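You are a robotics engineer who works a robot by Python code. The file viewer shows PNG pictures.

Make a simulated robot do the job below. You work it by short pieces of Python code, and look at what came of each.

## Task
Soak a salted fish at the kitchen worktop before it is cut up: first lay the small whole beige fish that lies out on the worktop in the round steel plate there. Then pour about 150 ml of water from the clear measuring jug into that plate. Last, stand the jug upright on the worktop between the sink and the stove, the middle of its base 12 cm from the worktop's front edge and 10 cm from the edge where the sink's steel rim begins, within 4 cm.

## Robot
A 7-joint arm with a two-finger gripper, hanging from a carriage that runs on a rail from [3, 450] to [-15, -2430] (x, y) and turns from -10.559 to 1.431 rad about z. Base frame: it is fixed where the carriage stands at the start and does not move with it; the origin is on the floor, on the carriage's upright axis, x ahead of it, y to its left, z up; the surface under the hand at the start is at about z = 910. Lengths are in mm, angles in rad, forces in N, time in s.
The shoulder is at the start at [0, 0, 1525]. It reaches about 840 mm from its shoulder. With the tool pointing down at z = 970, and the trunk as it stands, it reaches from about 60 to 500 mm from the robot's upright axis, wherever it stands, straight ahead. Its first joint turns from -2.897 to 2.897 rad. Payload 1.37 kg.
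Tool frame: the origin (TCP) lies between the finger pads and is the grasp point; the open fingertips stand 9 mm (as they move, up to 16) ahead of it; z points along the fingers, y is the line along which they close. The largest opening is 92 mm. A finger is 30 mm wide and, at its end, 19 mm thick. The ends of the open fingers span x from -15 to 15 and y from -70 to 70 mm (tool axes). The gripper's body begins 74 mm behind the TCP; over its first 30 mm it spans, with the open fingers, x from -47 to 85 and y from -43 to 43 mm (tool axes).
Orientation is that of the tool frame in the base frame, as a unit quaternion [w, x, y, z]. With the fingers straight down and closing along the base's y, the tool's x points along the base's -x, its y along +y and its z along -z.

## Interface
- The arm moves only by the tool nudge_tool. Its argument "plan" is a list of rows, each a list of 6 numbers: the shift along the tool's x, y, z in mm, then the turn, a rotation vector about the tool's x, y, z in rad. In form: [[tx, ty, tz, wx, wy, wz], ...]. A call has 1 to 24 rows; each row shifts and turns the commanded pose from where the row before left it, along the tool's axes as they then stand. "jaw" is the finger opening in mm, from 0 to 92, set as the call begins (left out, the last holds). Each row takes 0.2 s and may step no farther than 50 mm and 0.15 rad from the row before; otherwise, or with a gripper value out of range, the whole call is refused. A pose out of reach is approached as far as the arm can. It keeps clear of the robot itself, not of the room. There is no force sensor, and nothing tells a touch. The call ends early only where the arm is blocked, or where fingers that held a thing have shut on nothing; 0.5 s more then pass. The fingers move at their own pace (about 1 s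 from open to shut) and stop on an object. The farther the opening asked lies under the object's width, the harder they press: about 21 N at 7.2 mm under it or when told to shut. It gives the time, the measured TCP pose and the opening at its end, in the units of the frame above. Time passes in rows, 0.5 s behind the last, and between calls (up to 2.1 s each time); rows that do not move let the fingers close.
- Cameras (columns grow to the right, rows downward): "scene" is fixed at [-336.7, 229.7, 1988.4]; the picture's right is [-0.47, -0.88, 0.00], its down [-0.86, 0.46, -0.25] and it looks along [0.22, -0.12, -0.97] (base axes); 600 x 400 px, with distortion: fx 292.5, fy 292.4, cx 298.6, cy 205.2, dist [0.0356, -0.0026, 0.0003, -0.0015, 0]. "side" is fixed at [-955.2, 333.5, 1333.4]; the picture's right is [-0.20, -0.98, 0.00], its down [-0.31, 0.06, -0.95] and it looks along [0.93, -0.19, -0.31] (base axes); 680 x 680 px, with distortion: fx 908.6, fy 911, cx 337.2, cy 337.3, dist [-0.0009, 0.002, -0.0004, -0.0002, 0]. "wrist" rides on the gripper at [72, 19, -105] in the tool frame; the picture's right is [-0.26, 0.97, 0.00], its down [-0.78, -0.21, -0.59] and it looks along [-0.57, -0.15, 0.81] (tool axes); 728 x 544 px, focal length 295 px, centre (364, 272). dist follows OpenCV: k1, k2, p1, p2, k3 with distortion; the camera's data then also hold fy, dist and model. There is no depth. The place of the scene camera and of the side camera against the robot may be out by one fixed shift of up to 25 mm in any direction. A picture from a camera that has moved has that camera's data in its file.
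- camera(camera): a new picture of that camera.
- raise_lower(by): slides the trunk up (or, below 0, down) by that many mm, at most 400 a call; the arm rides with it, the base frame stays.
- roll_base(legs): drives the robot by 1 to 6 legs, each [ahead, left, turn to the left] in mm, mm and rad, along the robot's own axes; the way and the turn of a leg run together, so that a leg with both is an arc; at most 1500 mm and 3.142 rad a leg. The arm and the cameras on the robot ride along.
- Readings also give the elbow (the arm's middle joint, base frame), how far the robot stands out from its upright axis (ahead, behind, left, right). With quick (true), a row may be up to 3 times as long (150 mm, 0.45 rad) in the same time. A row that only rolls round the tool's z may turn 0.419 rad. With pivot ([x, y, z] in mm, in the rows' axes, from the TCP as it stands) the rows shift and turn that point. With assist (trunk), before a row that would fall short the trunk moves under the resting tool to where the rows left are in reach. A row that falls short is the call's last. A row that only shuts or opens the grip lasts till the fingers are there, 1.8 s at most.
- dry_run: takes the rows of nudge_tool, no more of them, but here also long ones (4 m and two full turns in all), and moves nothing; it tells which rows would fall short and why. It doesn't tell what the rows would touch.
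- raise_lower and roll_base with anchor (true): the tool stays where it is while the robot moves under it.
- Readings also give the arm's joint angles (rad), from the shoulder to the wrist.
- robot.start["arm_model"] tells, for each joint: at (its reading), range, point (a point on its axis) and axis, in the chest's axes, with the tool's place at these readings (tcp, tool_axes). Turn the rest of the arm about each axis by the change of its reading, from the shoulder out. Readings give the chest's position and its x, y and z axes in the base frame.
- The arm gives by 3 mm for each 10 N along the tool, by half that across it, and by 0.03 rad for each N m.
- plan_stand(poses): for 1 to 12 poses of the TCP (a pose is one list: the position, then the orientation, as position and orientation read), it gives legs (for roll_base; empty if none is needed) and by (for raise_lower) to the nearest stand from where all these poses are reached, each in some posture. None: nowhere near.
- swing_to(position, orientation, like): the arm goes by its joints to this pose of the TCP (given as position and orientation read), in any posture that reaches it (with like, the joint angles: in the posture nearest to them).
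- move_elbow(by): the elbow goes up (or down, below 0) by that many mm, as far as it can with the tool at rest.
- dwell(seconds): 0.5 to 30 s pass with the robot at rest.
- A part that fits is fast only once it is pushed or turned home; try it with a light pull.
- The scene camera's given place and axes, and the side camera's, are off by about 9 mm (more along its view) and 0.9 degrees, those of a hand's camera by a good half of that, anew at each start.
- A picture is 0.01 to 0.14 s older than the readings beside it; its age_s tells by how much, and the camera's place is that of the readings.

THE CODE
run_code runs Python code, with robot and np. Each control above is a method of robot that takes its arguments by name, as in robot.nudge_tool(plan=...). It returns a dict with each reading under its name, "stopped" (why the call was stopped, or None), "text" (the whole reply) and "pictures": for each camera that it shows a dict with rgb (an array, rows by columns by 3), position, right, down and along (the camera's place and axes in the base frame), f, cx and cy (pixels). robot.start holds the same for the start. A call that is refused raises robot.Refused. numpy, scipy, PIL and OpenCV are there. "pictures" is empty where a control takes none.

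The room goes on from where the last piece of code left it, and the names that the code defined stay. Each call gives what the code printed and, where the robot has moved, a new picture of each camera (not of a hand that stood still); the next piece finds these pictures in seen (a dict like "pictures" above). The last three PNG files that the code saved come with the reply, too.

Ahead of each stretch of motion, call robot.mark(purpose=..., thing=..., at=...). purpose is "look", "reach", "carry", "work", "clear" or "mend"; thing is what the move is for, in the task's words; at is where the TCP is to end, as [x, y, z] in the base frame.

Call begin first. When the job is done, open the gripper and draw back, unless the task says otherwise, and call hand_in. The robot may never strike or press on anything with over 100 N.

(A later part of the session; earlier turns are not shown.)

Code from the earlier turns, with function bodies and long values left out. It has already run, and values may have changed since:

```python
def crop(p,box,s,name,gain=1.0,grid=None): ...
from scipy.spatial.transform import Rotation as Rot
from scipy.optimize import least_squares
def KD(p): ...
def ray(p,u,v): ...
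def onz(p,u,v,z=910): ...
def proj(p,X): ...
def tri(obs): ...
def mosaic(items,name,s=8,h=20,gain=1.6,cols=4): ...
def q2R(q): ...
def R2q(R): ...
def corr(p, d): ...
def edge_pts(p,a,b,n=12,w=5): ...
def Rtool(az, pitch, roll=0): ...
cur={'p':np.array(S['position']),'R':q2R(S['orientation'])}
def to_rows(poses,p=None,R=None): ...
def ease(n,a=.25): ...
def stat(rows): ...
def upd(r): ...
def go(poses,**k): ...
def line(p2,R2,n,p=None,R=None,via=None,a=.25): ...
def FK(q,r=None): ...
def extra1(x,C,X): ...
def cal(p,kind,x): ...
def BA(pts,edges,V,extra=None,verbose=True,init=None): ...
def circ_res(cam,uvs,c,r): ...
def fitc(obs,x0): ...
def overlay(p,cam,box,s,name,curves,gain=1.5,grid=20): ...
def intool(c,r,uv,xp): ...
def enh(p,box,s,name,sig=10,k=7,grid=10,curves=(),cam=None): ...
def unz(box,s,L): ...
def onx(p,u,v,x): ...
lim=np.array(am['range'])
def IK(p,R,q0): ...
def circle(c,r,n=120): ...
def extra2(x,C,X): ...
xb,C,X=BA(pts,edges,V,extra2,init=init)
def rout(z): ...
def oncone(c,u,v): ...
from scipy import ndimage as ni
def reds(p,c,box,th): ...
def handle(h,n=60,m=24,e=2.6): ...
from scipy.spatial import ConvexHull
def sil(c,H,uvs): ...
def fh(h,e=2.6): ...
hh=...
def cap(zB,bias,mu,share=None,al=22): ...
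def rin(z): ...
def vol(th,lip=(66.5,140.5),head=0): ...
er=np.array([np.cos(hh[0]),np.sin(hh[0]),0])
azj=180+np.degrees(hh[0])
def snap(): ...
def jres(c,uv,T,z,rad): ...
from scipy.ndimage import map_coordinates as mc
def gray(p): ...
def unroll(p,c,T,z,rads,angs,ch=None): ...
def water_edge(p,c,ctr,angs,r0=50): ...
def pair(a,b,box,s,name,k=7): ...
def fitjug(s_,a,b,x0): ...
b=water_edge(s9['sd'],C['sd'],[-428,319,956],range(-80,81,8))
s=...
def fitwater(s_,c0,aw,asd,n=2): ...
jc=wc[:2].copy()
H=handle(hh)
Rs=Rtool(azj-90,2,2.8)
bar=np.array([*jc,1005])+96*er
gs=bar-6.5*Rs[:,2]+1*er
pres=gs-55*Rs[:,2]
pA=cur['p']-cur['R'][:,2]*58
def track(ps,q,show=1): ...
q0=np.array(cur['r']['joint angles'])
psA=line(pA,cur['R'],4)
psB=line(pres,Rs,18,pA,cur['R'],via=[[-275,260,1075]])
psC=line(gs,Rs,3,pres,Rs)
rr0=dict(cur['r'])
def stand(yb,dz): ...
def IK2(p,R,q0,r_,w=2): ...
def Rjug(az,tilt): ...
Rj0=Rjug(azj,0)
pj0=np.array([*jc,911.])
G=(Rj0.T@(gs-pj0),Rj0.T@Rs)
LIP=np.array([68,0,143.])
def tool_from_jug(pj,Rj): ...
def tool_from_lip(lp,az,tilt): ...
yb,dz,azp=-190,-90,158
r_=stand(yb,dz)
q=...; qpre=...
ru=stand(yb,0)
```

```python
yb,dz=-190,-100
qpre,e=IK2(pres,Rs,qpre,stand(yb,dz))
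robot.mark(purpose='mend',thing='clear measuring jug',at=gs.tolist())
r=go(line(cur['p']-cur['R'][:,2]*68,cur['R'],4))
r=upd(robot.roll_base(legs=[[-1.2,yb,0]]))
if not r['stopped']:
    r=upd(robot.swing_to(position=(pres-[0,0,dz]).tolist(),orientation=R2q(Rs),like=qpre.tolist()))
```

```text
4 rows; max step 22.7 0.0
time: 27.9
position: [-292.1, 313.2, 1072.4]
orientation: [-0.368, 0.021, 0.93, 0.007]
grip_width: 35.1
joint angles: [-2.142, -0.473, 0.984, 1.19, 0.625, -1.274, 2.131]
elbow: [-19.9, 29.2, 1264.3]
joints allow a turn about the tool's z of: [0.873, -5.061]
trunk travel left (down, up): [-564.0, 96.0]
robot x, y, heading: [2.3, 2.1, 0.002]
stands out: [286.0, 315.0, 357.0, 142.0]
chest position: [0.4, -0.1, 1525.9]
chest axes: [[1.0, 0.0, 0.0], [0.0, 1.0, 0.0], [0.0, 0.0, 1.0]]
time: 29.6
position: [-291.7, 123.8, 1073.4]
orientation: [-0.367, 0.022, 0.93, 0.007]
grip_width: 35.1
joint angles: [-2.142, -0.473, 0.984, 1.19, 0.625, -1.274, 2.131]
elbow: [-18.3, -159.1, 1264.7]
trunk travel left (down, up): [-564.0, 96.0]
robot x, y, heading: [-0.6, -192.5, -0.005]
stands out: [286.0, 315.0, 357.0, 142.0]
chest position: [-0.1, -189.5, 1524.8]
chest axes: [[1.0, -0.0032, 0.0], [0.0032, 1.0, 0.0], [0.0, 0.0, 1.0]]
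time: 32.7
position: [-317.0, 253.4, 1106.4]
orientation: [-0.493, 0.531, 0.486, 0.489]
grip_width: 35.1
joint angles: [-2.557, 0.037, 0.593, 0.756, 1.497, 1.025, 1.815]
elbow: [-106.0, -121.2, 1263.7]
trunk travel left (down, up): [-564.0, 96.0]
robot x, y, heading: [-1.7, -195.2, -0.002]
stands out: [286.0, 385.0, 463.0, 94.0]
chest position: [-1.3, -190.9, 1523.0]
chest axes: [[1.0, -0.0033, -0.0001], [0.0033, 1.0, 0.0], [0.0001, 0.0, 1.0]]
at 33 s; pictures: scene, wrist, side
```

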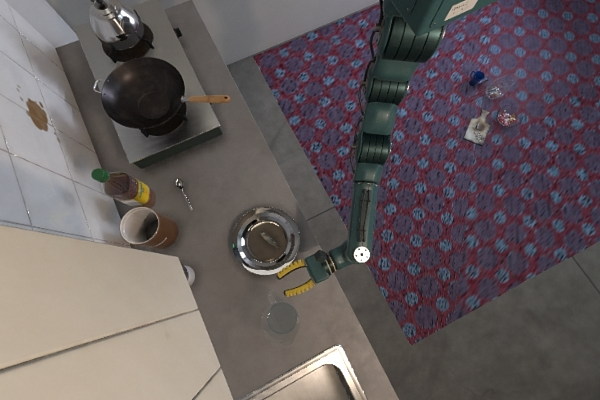

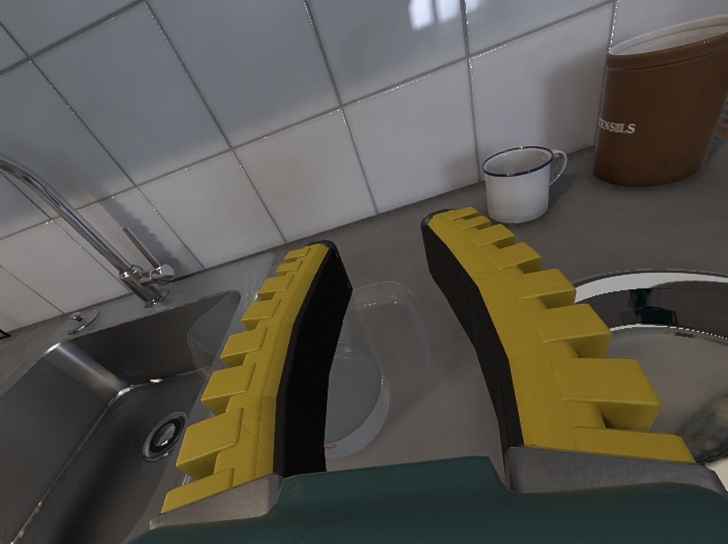

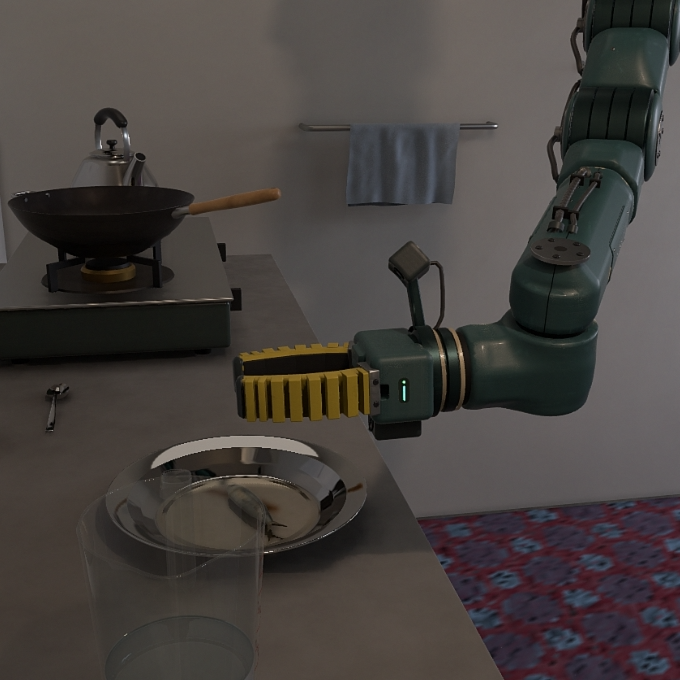

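```python
s11=snap()
robot.mark(purpose='reach',thing='clear measuring jug',at=gs.tolist())
r=upd(robot.raise_lower(by=-100))
s12=snap()
jugc=[(circle([*jc,947.5],50),(255,0,0)),(circle([*jc,1056],59.4),(255,0,255)),(circle([*jc,912],47.6),(255,255,0))]
enh(s12['w'],(60,70,480,430),2.6,'a.png',10,7,20)
enh(s12['w'],(60,70,480,430),2.6,'b.png',10,7,20,jugc+[(H[::3].reshape(-1,3),(255,0,0))],s12['c'])
crop(s12['sd'],(140,450,320,620),6,'c.png',1.8,10)
```

```text
time: 34.5
position: [-319.2, 254.8, 1007.6]
orientation: [-0.493, 0.531, 0.486, 0.489]
grip_width: 35.1
joint angles: [-2.555, 0.061, 0.497, 0.853, 1.515, 1.021, 1.782]
elbow: [-100.5, -121.4, 1154.4]
trunk travel left (down, up): [-464.0, 196.0]
robot x, y, heading: [-1.7, -195.2, -0.002]
stands out: [286.0, 382.0, 463.0, 94.0]
chest position: [-0.8, -191.4, 1424.8]
chest axes: [[1.0, -0.0033, 0.0], [0.0033, 1.0, 0.0], [0.0, 0.0, 1.0]]
at 34 s; pictures: scene, wrist, side, a.png, b.png, c.png
```

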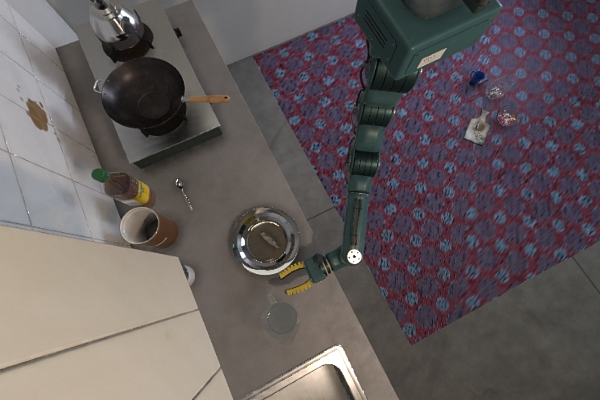

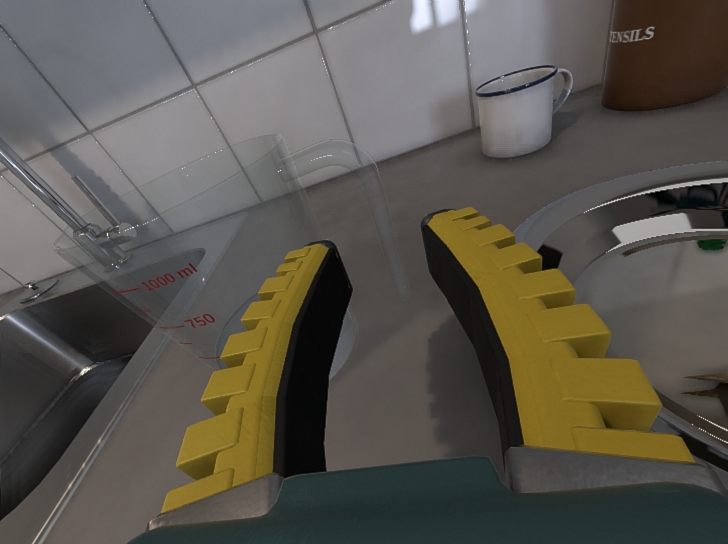

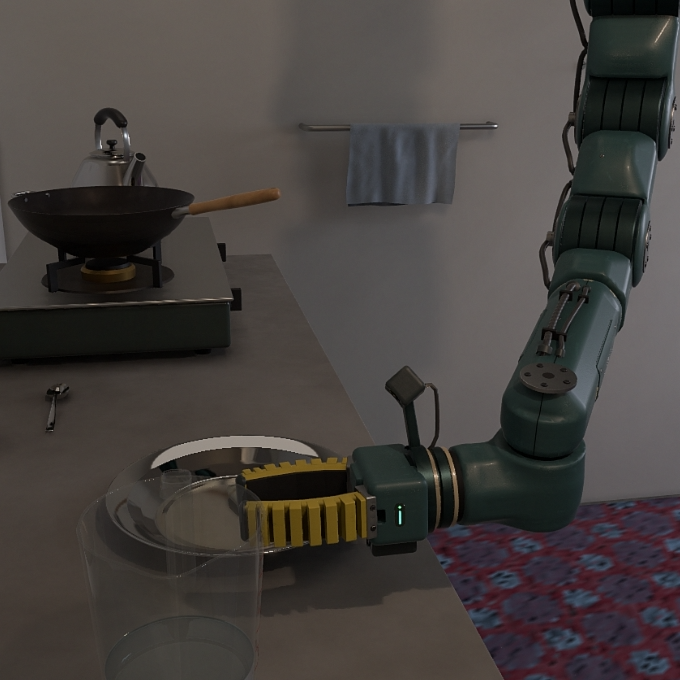

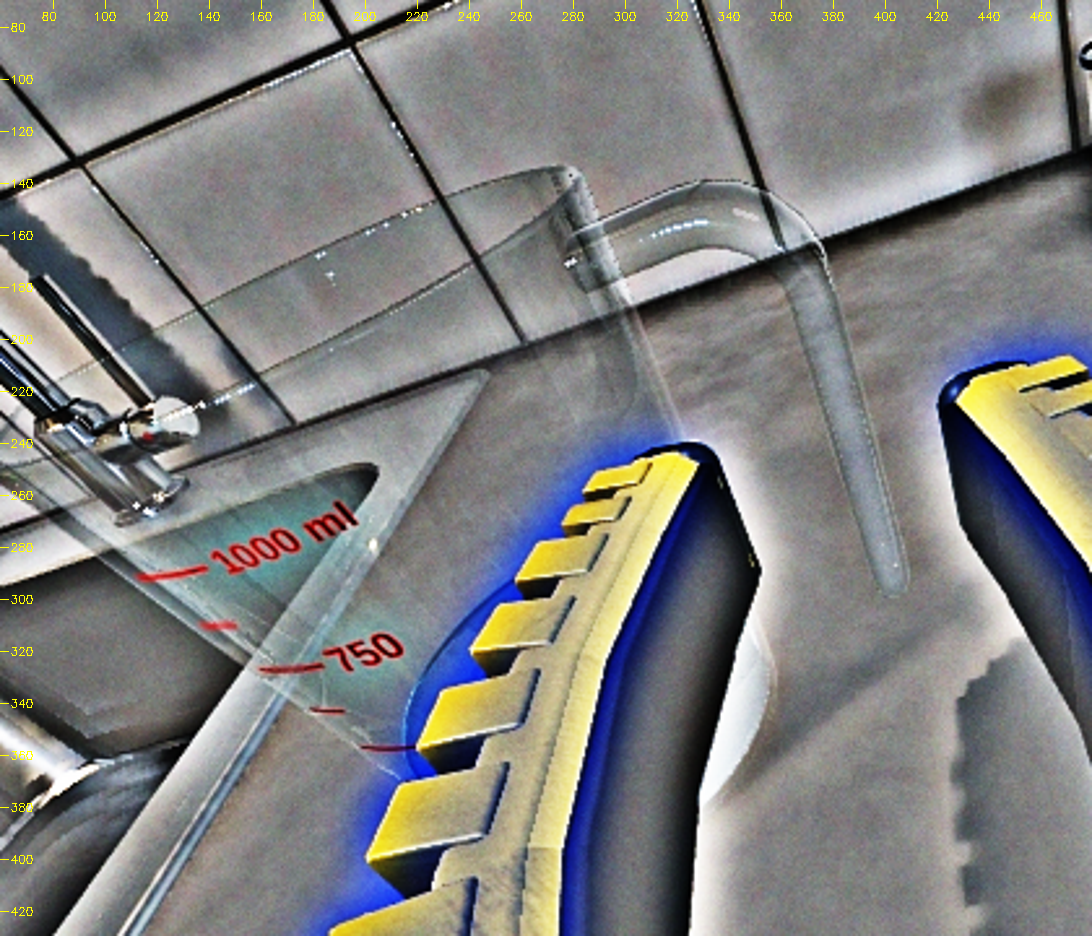

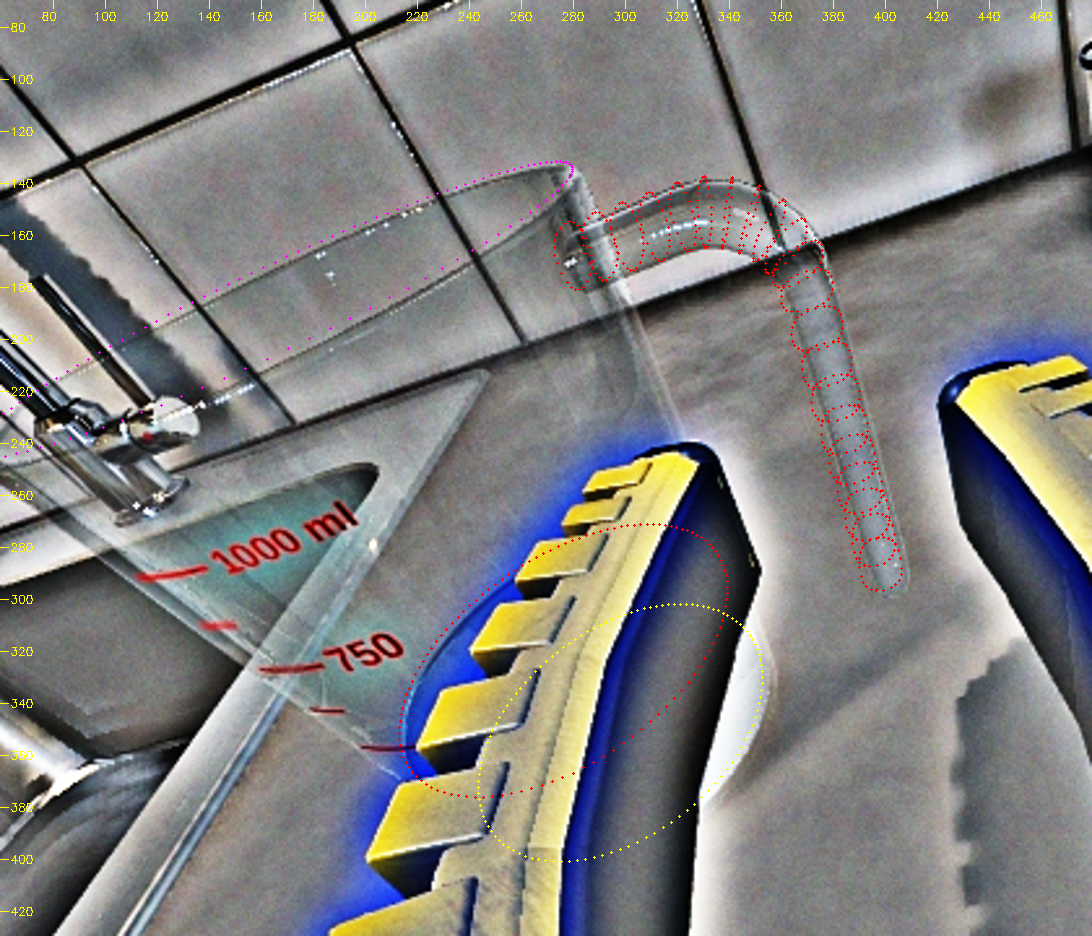

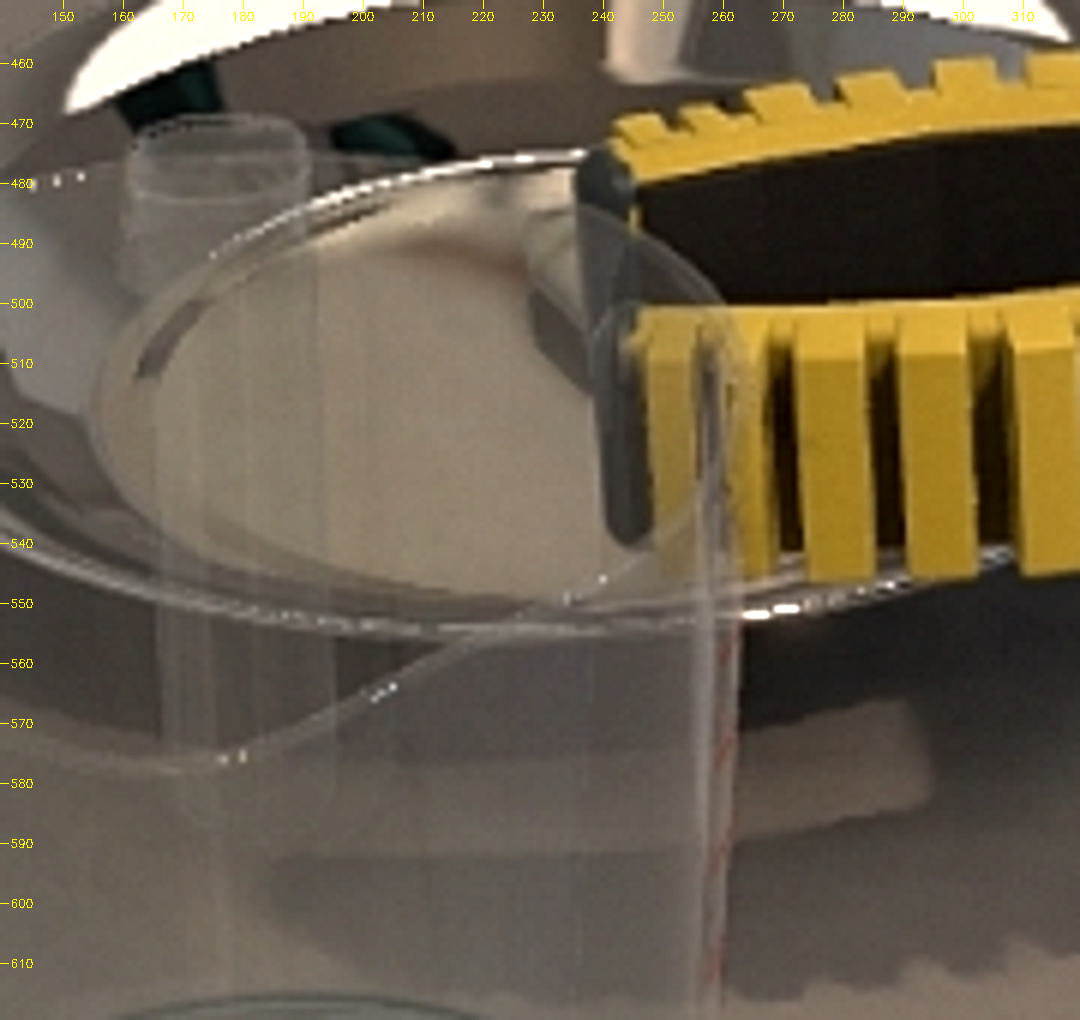

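```python
tipy=onx(C['sd'],237.3,508,-318.5);bary=onx(C['sd'],178.3,510,-316.8);print(tipy,bary,cur['p']+15.5*cur['R'][:,2])
adv=(bary[1]-tipy[1])+15.5-7.5
Rs=Rtool(azj-90,1,2.3);gs=np.array([-316.6,cur['p'][1]+adv,1005.]);print(gs)
robot.mark(purpose='reach',thing='clear measuring jug',at=gs.tolist())
r=go(line(gs,Rs,5),jaw=26)
s13=snap()
crop(s13['sd'],(140,450,260,570),8,'a.png',1.8,10)
enh(s13['w'],(230,100,480,380),4,'b.png',10,6,20)
```

```text
[-318.5    270.975 1006.763] [-316.8    315.6   1008.431] [-318.578  270.277 1007.042]
[-316.6    307.425 1005.   ]
5 rows; max step 13.9 0.005
time: 35.9
position: [-315.9, 307.2, 1004.3]
orientation: [-0.496, 0.524, 0.484, 0.495]
grip_width: 27.3
joint angles: [-2.463, 0.293, 0.328, 0.707, 1.414, 0.946, 1.897]
elbow: [-128.1, -89.6, 1169.5]
joints allow a turn about the tool's z of: [1.047, -5.236]
trunk travel left (down, up): [-464.0, 196.0]
robot x, y, heading: [-1.7, -195.2, -0.002]
stands out: [286.0, 391.0, 515.0, 94.0]
chest position: [-0.8, -191.4, 1424.8]
chest axes: [[1.0, -0.0032, 0.0], [0.0032, 1.0, -0.0001], [0.0, 0.0001, 1.0]]
at 36 s; pictures: scene, wrist, side, a.png, b.png
```

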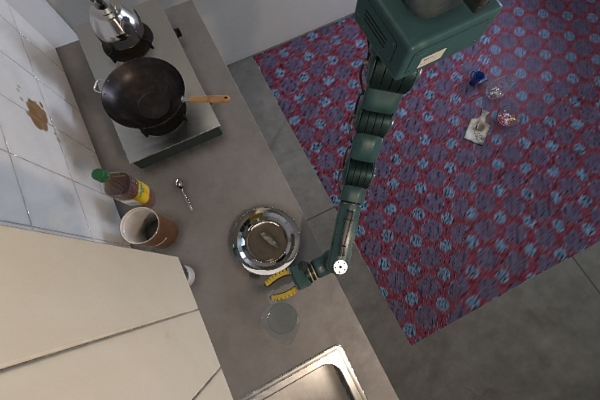

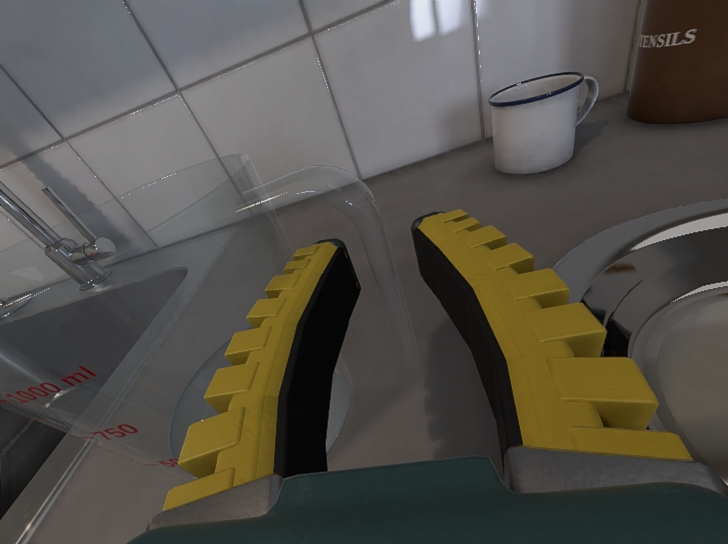

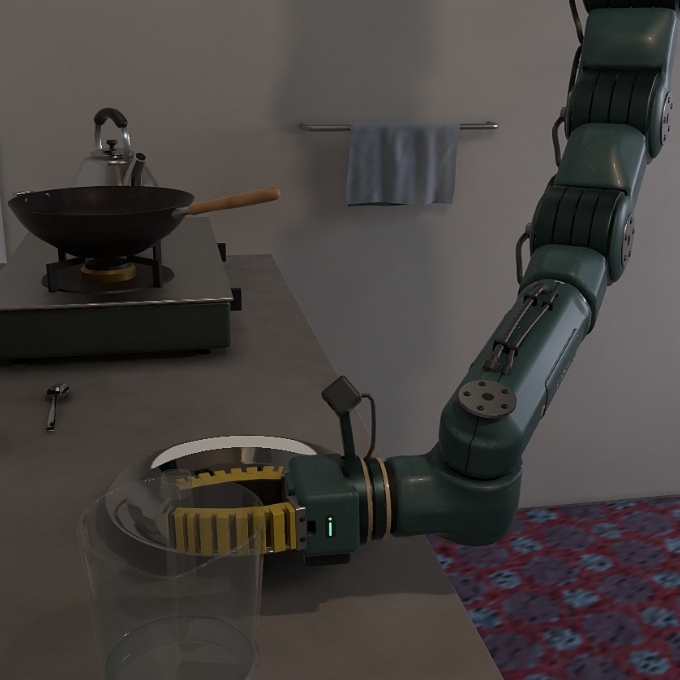

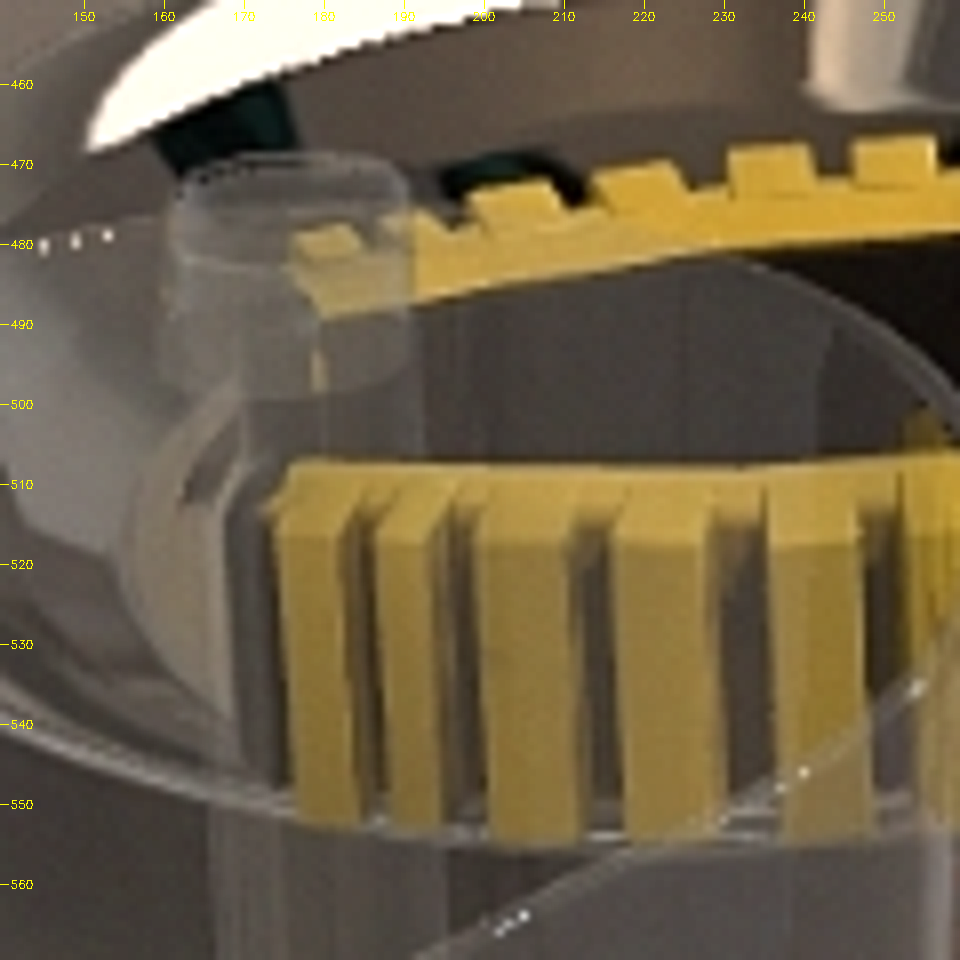

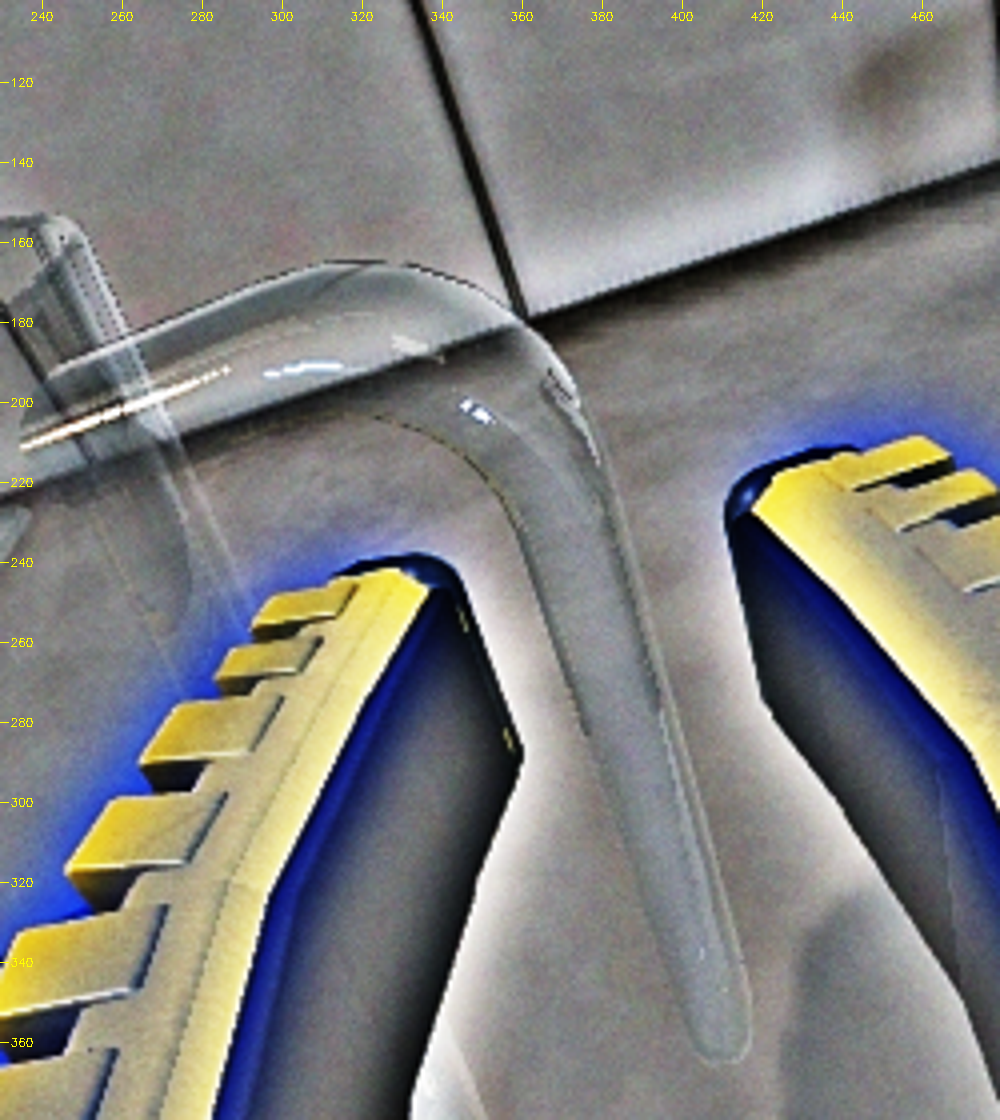

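```python
r=upd(robot.nudge_tool(plan=[[0,0,.8,0,0,0],[0,0,.7,0,0,0],[0]*6,[0]*6],jaw=0))
s14=snap()
crop(s14['sd'],(140,450,260,570),8,'a.png',1.8,10)
enh(s14['w'],(230,100,480,380),4,'b.png',10,6,20)
```

```text
time: 37.2
position: [-314.2, 307.4, 1003.6]
orientation: [-0.496, 0.524, 0.484, 0.495]
grip_width: 2.6
joint angles: [-2.461, 0.295, 0.328, 0.707, 1.414, 0.942, 1.897]
elbow: [-128.1, -89.6, 1169.5]
joints allow a turn about the tool's z of: [1.047, -5.236]
trunk travel left (down, up): [-464.0, 196.0]
robot x, y, heading: [-1.7, -195.2, -0.002]
stands out: [286.0, 391.0, 514.0, 94.0]
chest position: [-0.8, -191.4, 1424.8]
chest axes: [[1.0, -0.0033, 0.0], [0.0033, 1.0, -0.0001], [0.0, 0.0001, 1.0]]
at 37 s; pictures: scene, wrist, side, a.png, b.png
```

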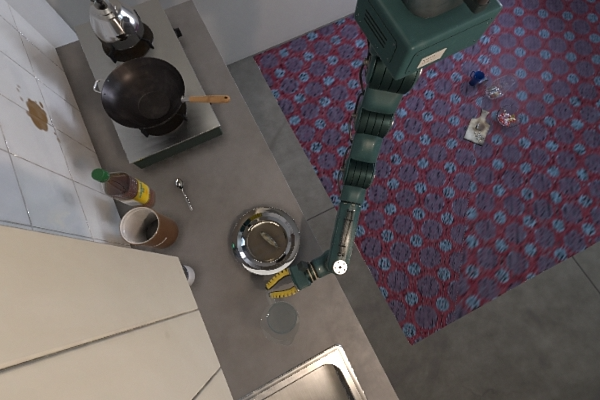

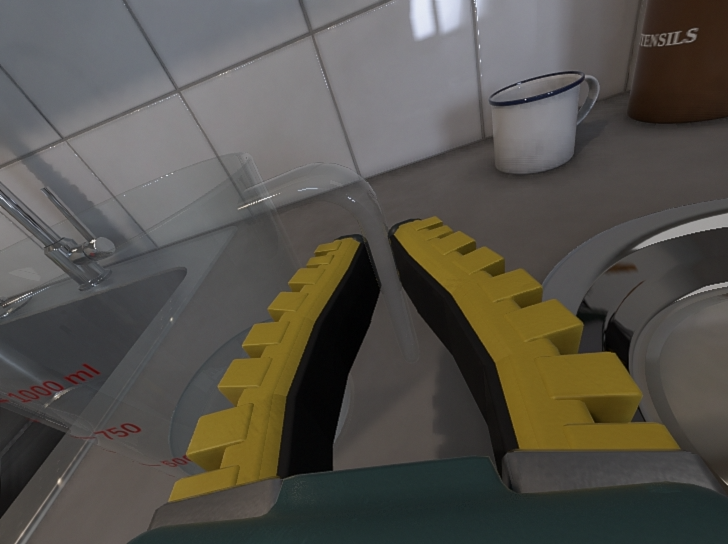

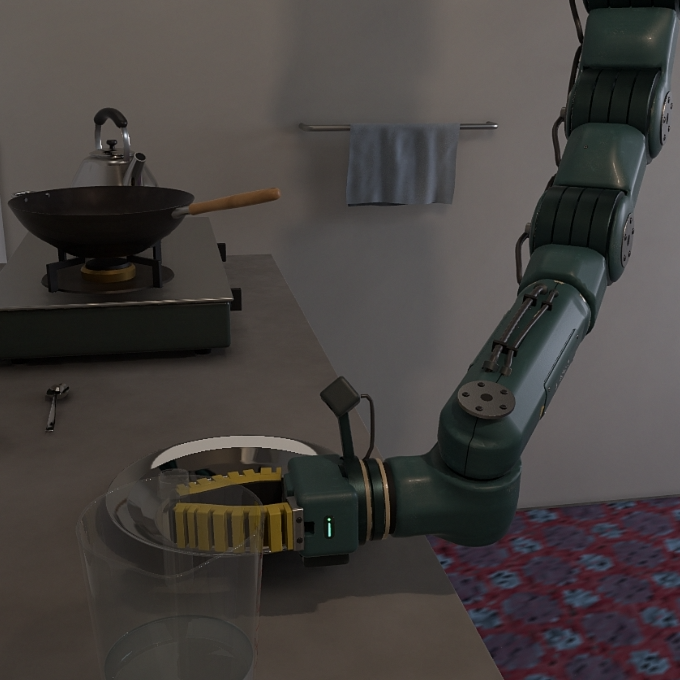

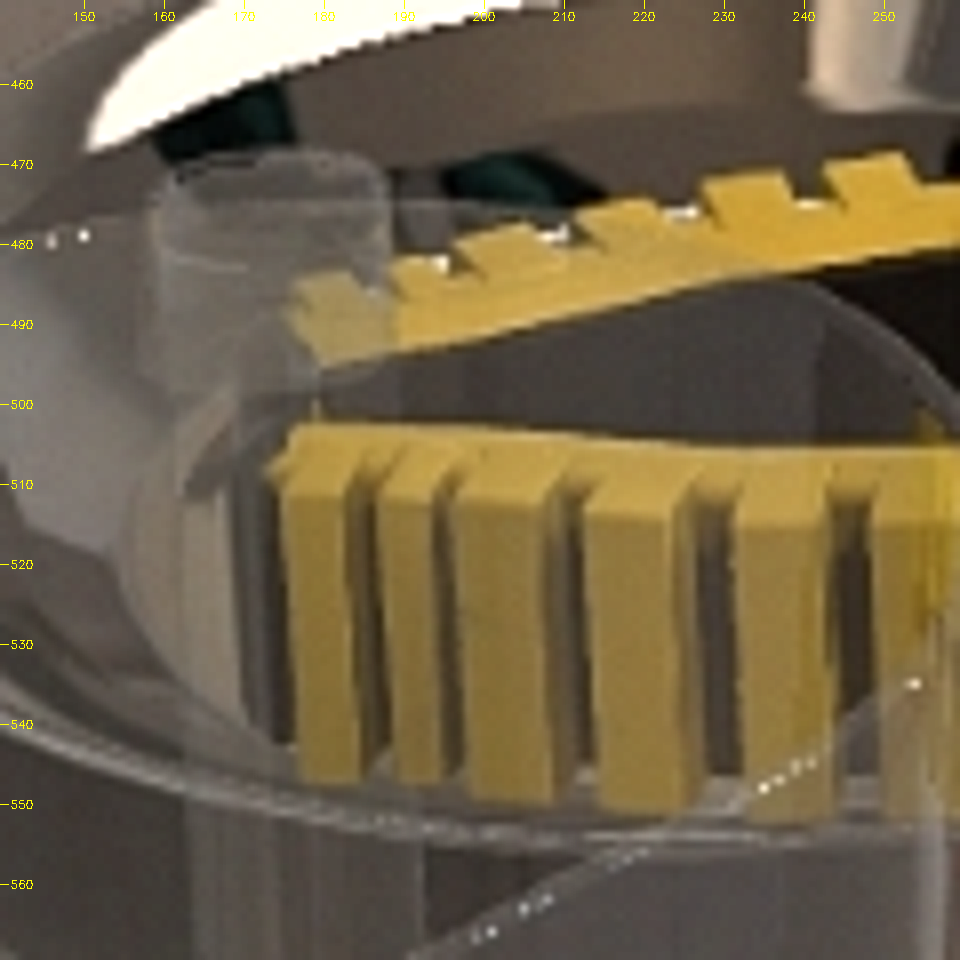

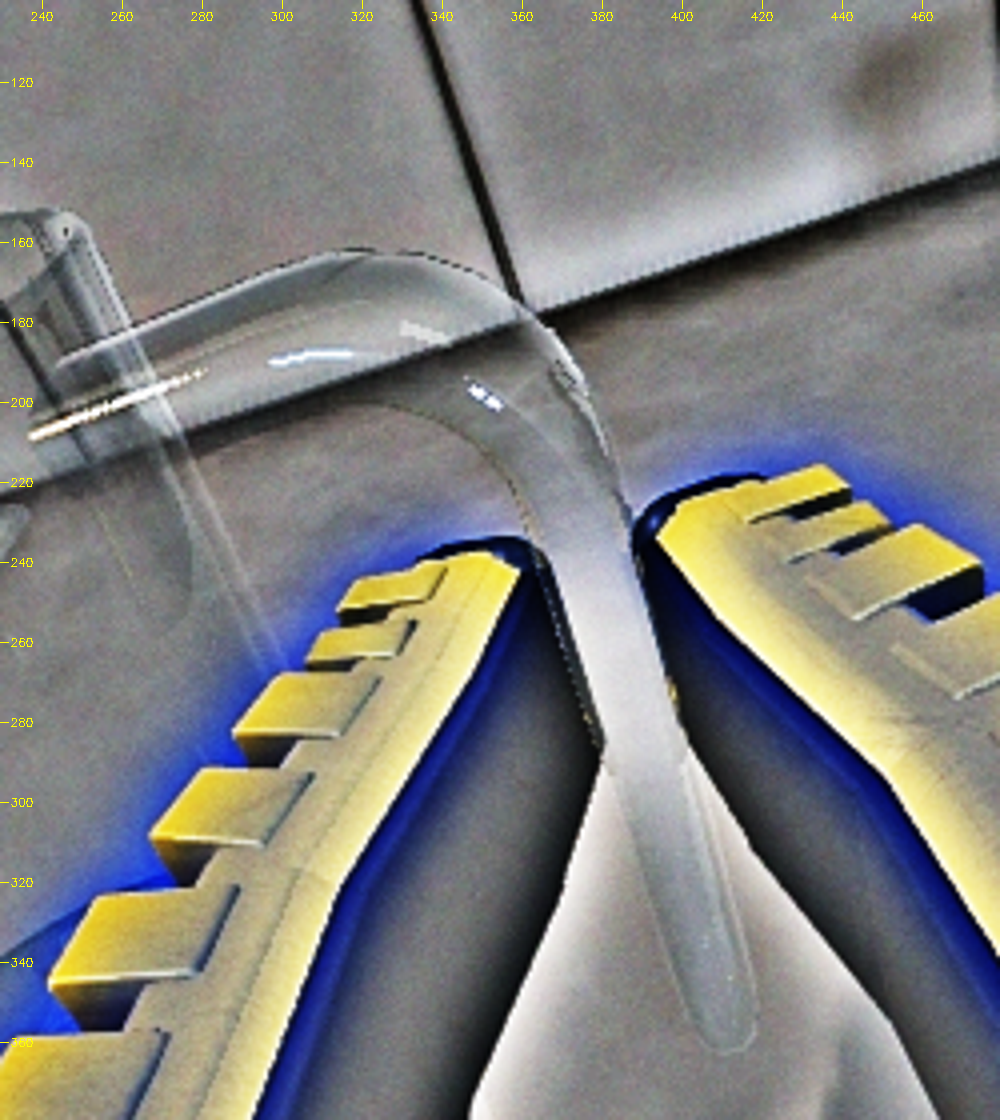

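```python
robot.mark(purpose='carry',thing='clear measuring jug',at=(cur['p']+[0,0,20]).tolist())
r=go(line(cur['p']+[0,0,20],cur['R'],5))
s15=snap()
pair(s14['w'],s15['w'],(0,120,450,480),1.7,'a.png');pair(s14['sd'],s15['sd'],(55,420,285,680),3,'b.png')
```

```text
5 rows; max step 5.3 0.0
time: 39.2
position: [-314.9, 309.3, 1025.1]
orientation: [-0.495, 0.524, 0.485, 0.495]
grip_width: 3.2
joint angles: [-2.45, 0.204, 0.436, 0.773, 1.477, 0.922, 1.789]
elbow: [-117.7, -94.3, 1170.3]
joints allow a turn about the tool's z of: [1.222, -5.061]
trunk travel left (down, up): [-464.0, 196.0]
robot x, y, heading: [-1.7, -195.2, -0.002]
stands out: [286.0, 382.0, 516.0, 94.0]
chest position: [-0.7, -191.5, 1424.8]
chest axes: [[1.0, -0.0033, 0.0001], [0.0033, 1.0, -0.0002], [-0.0001, 0.0002, 1.0]]
at 39 s; pictures: scene, wrist, side, a.png, b.png
```

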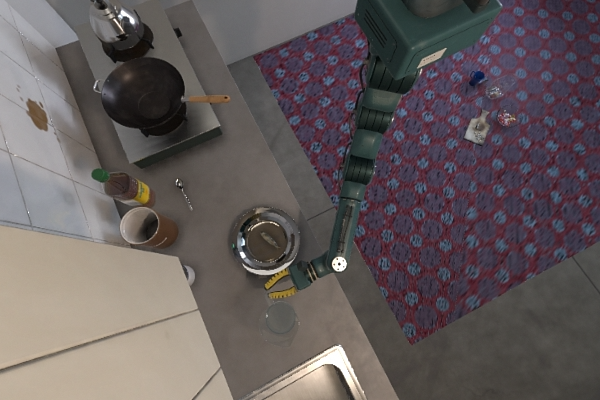

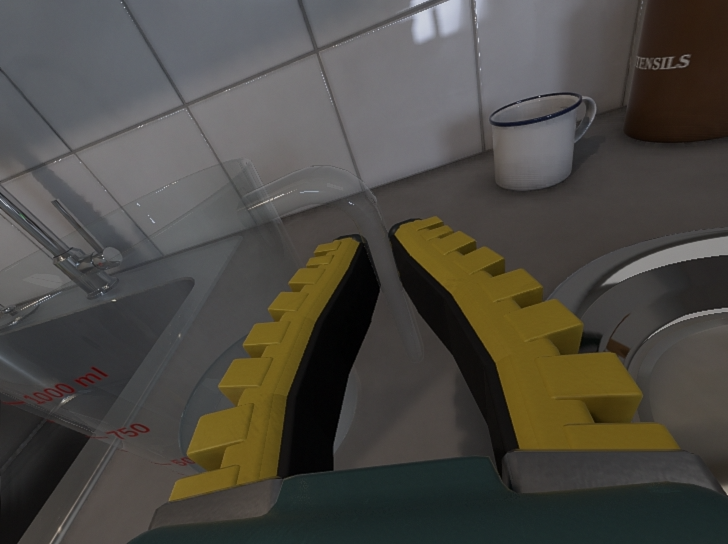

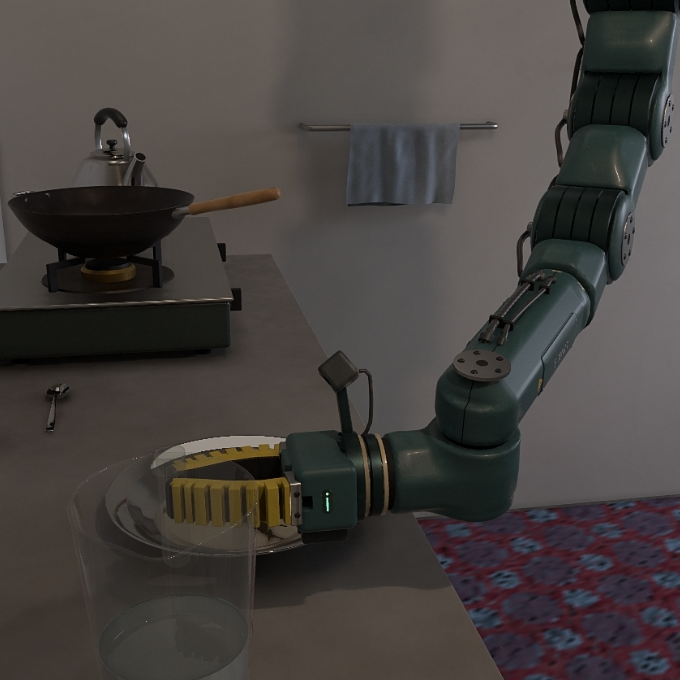

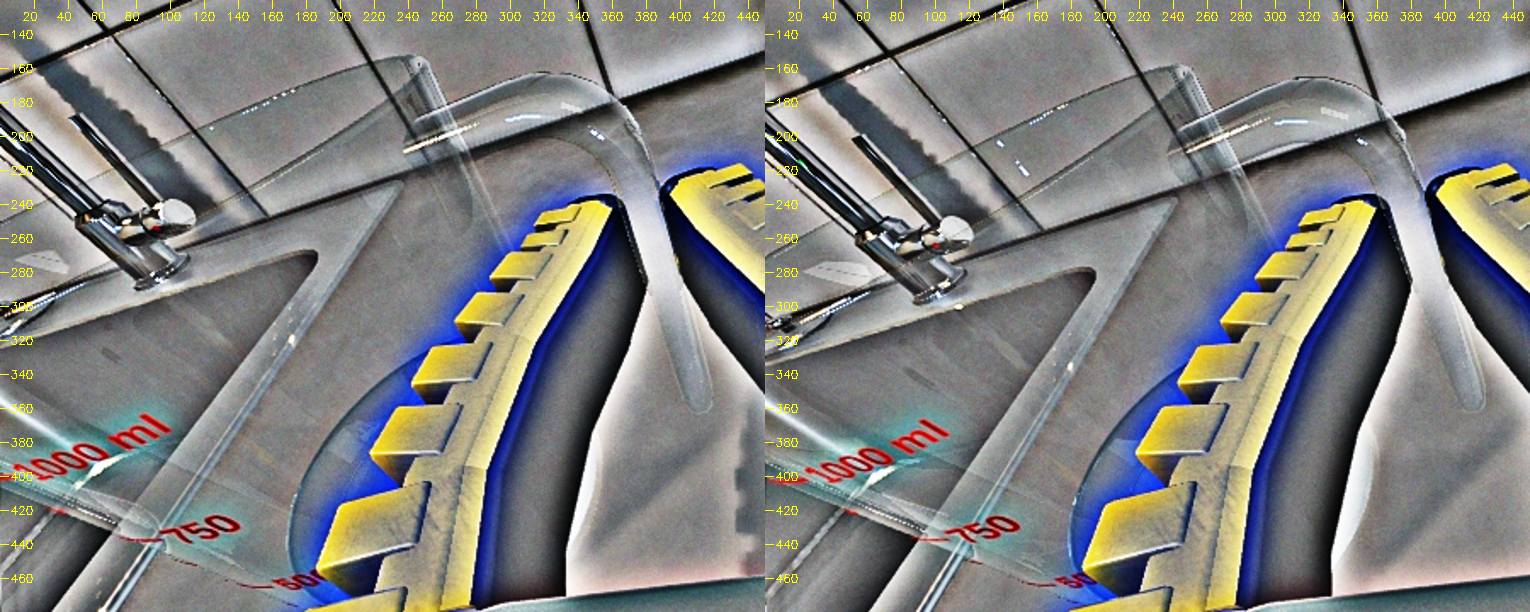

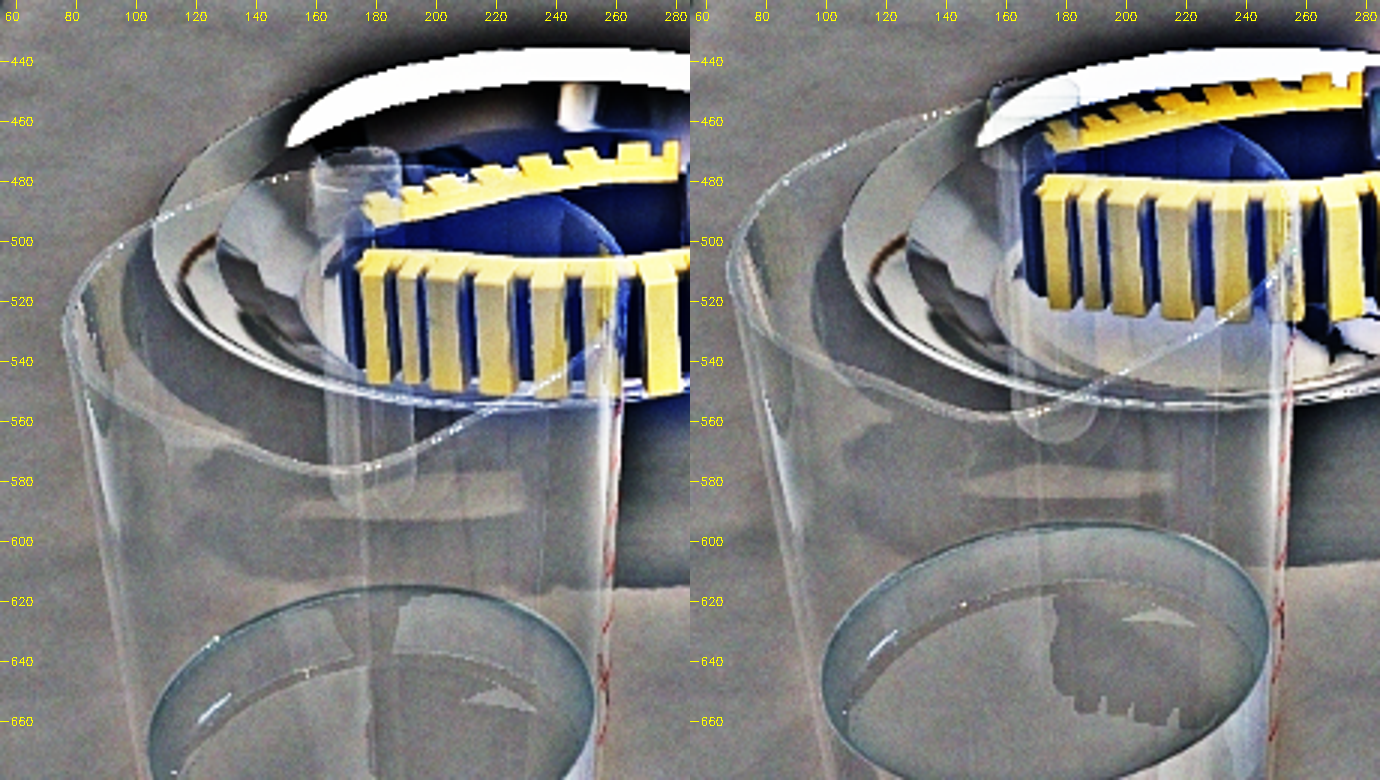

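```python
# handle in the jug frame
hj=hh.copy();hj[7]=9.7;hj[5]=93.6;hj[4]=942.5
HJ=(handle(hj)-np.array([*jc,911.3]))@Rjug(azj,0)
def rj(z): return 48.0+(59.4-48.0)*z/144.5
def xT(x): return x[:3],Rot.from_euler('ZYX',x[3:6],degrees=True).as_matrix()
def on_jug(c,uv,T):
    o,d=ray(c,*uv);o=T[1].T@(o-T[0]);d=T[1].T@d;t=np.linspace(20,400,7600);Y=o+t[:,None]*d;f=np.hypot(*Y[:,:2].T)-rj(Y[:,2]);return Y[np.where(f<0)[0][0]]
def redc(p,box):
    a=p['rgb'].astype(float);R_=np.clip(a[...,0]-(a[...,1]+a[...,2])/2-16,0,None)*(a[...,1]<a[...,2]+10);R_=R_[box[1]:box[3],box[0]:box[2]];v,u=np.indices(R_.shape);return (u*R_).sum()/R_.sum()+box[0],(v*R_).sum()/R_.sum()+box[1]
T13=(np.array([*jc,911.3]),Rjug(azj,0))
def redimg(p):
    a=p['rgb'].astype(float);return np.clip(a[...,0]-(a[...,1]+a[...,2])/2-14,0,None)*(a[...,1]<a[...,2]+10)
R13=redimg(s13['w']);vv,uu=np.where(R13[350:450,5:145]>12);TX=np.array([on_jug(s13['c'],(u+5,v+350),T13) for u,v in zip(uu,vv)]);print(len(TX),TX.min(0),TX.max(0))
def jugcurves(T):
    f=lambda Y:np.array(Y).reshape(-1,3)@T[1].T+T[0]
    return [(f(circle([0,0,144.5],59.4)),(255,0,255)),(f(circle([0,0,1],48)),(255,255,0)),(f(HJ[::4]),(255,0,0)),(f([[68,0,142.5]]),(0,255,0)),(f(TX[::3]),(0,255,255))]
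def fitpose(s_,x0,rw=(),rs=(),hw=(),lip=None,bs=(),rc=(),tex=True):
    D=ni.gaussian_filter(ni.distance_transform_edt(redimg(s_['w'])<10),1)
    def f(x,wt):
        T=xT(x);r=[(x-x0)/[8,8,8,5,5,5]]
        if len(rw): r.append(rimres(s_['c'],rw,T))
        if len(rs): r.append(rimres(C['sd'],rs,T))
        if len(rc): r.append(rimres(C['sc'],rc,T))
        if len(bs): r.append(rimres(C['sd'],bs,T,1,48))
        if len(hw): r.append(sil(s_['c'],HJ@T[1].T+T[0],hw))
        if lip is not None: r.append((proj(C['sd'],T[0]+T[1]@[68,0,142.5])[0]-lip)/[3,1])
        if wt:
            U=proj(s_['c'],TX[::4]@T[1].T+T[0]);r.append(wt*np.minimum(mc(D,[U[:,1],U[:,0]],order=1,mode='nearest'),6))
        return np.concatenate(r)
    x0=np.array(x0,float);s=least_squares(f,x0,args=(.3 if tex else 0,),loss='soft_l1',diff_step=None);print('jug',s.x,'cost',round(s.cost,1));return s.x
def rimres(c,uv,T,z=144.5,rad=59.4):
    U=proj(c,circle([0,0,z],rad,360)@T[1].T+T[0]);eq=ConvexHull(U).equations;return (np.array(uv)@eq[:,:2].T+eq[:,2]).max(1)
print(proj(C['sd'],T13[0]+T13[1]@[68,0,142.5]))
rw=unz((-450,120),1.7,[(900,170),(1000,128),(1100,88),(1170,65),(1150,122),(1100,160),(1040,203)])
hw15=unz((-450,120),1.7,[(1230,106),(1305,77),(1360,87),(1400,125),(1420,180),(1365,160),(1483,385),(1470,409),(1450,395),(1430,340)])
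rs=unz((55-230,420),3,[(726,270),(742,215),(790,176),(860,140),(935,112),(1200,123),(1260,155),(1290,200),(750,320)])
x15=fitpose(s15,[-407,324,927,177,2.5,0],rw,rs,hw15,lip=(160,559))
T=xT(x15)
enh(s15['w'],(0,120,450,480),2.4,'a.png',10,7,20,jugcurves(T),s15['c']);enh(s15['sd'],(55,420,285,680),4,'b.png',10,7,20,jugcurves(T),C['sd'])
b=water_edge(s15['sd'],C['sd'],T[0]+T[1]@[0,0,36.3],range(-120,121,8));s=least_squares(lambda x:circ_res(C['sd'],b,x,49.8),T[0]+[0,0,36],loss='soft_l1',f_scale=.3);print(s.x,T[0]+T[1]@[0,0,36.3])
```

```text
Traceback (most recent call last):
  File "code44", line 14, in <module>
    R13=redimg(s13['w']);vv,uu=np.where(R13[350:450,5:145]>12);TX=np.array([on_jug(s13['c'],(u+5,v+350),T13) for u,v in zip(uu,vv)]);print(len(TX),TX.min(0),TX.max(0))
                                                                            ~~~~~~^^^^^^^^^^^^^^^^^^^^^^^^^^
  File "code44", line 8, in on_jug
    o,d=ray(c,*uv);o=T[1].T@(o-T[0]);d=T[1].T@d;t=np.linspace(20,400,7600);Y=o+t[:,None]*d;f=np.hypot(*Y[:,:2].T)-rj(Y[:,2]);return Y[np.where(f<0)[0][0]]
                                                                                                                                      ~~~~~~~~~~~~~~~~^^^
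IndexError: index 0 is out of bounds for axis 0 with size 0
at 39 s; pictures: none, as the robot has not moved
```

```python
def texmap(s_,T,box):
    R_=redimg(s_['w']);vv,uu=np.where(R_[box[1]:box[3],box[0]:box[2]]>12);o=[]
    for u,v in zip(uu,vv):
        try: Y=on_jug(s_['c'],(u+box[0],v+box[1]),T)
        except IndexError: continue
        if np.degrees(np.arctan2(Y[1],Y[0]))>103: o.append(Y)
    return np.array(o)
TX=texmap(s13,T13,(5,350,145,450));print(len(TX),TX.min(0),TX.max(0))
TX12=texmap(s12,T13,(110,255,220,335));print(len(TX12),TX12.min(0),TX12.max(0))
def jugcurves(T):
    f=lambda Y:np.array(Y).reshape(-1,3)@T[1].T+T[0]
    return [(f(circle([0,0,144.5],59.4)),(255,0,255)),(f(circle([0,0,1],48)),(255,255,0)),(f(HJ[::4]),(255,0,0)),(f([[68,0,142.5]]),(0,255,0)),(f(TX[::5]),(0,255,255))]
def rimres(c,uv,T,z=144.5,rad=59.4):
    U=proj(c,circle([0,0,z],rad,360)@T[1].T+T[0]);eq=ConvexHull(U).equations;return (np.array(uv)@eq[:,:2].T+eq[:,2]).max(1)
def fitpose(s_,x0,rw=(),rs=(),hw=(),lip=None,bs=(),rc=(),tex=.2):
    D=ni.gaussian_filter(ni.distance_transform_edt(redimg(s_['w'])<10),1)
    def f(x):
        T=xT(x);r=[(x-x0)/[8,8,8,5,5,5]]
        if len(rw): r.append(rimres(s_['c'],rw,T))
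        if len(rs): r.append(rimres(C['sd'],rs,T))
        if len(rc): r.append(rimres(C['sc'],rc,T))
        if len(bs): r.append(rimres(C['sd'],bs,T,1,48))
        if len(hw): r.append(sil(s_['c'],HJ@T[1].T+T[0],hw))
        if lip is not None: r.append((proj(C['sd'],T[0]+T[1]@[68,0,142.5])[0]-lip)/[3,1.5])
        if tex:
            U=proj(s_['c'],TX[::4]@T[1].T+T[0]);r.append(tex*np.minimum(mc(D,[U[:,1],U[:,0]],order=1,mode='nearest'),6))
        return np.concatenate(r)
    x0=np.array(x0,float);s=least_squares(f,x0,loss='soft_l1');print('jug',s.x,'cost',round(s.cost,1));return s.x
print(proj(C['sd'],T13[0]+T13[1]@[68,0,142.5]))
rw=unz((-450,120),1.7,[(900,170),(1000,128),(1100,88),(1170,65),(1150,122),(1100,160),(1040,203)])
hw15=unz((-450,120),1.7,[(1230,106),(1305,77),(1360,87),(1400,125),(1420,180),(1365,160),(1483,385),(1470,409),(1450,395),(1430,340)])
rs=unz((55-230,420),3,[(726,270),(742,215),(790,176),(860,140),(935,112),(1200,123),(1260,155),(1290,200),(750,320)])
x15=fitpose(s15,[-407,324,927,177,2.5,0],rw,rs,hw15,lip=(160,559))
T=xT(x15)
enh(s15['w'],(0,120,450,480),2.4,'a.png',10,7,20,jugcurves(T),s15['c']);enh(s15['sd'],(55,420,285,680),4,'b.png',10,7,20,jugcurves(T),C['sd'])
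b=water_edge(s15['sd'],C['sd'],T[0]+T[1]@[0,0,36.3],range(-120,121,8));s=least_squares(lambda x:circ_res(C['sd'],b,x,49.8),T[0]+[0,0,36],loss='soft_l1',f_scale=.3);print(s.x,T[0]+T[1]@[0,0,36.3])
```

```text
126 [-17.237  54.569 115.539] [-12.961  55.856 120.719]
62 [-19.797  53.82  116.898] [-13.506  55.798 120.442]
[[170.559 576.756]]
jug [-409.317  325.627  926.222  178.57     1.52    -0.286] cost 24.6
[-409.736  323.002  963.824] [-410.284  325.469  962.509]
at 39 s; pictures: a.png, b.png
```

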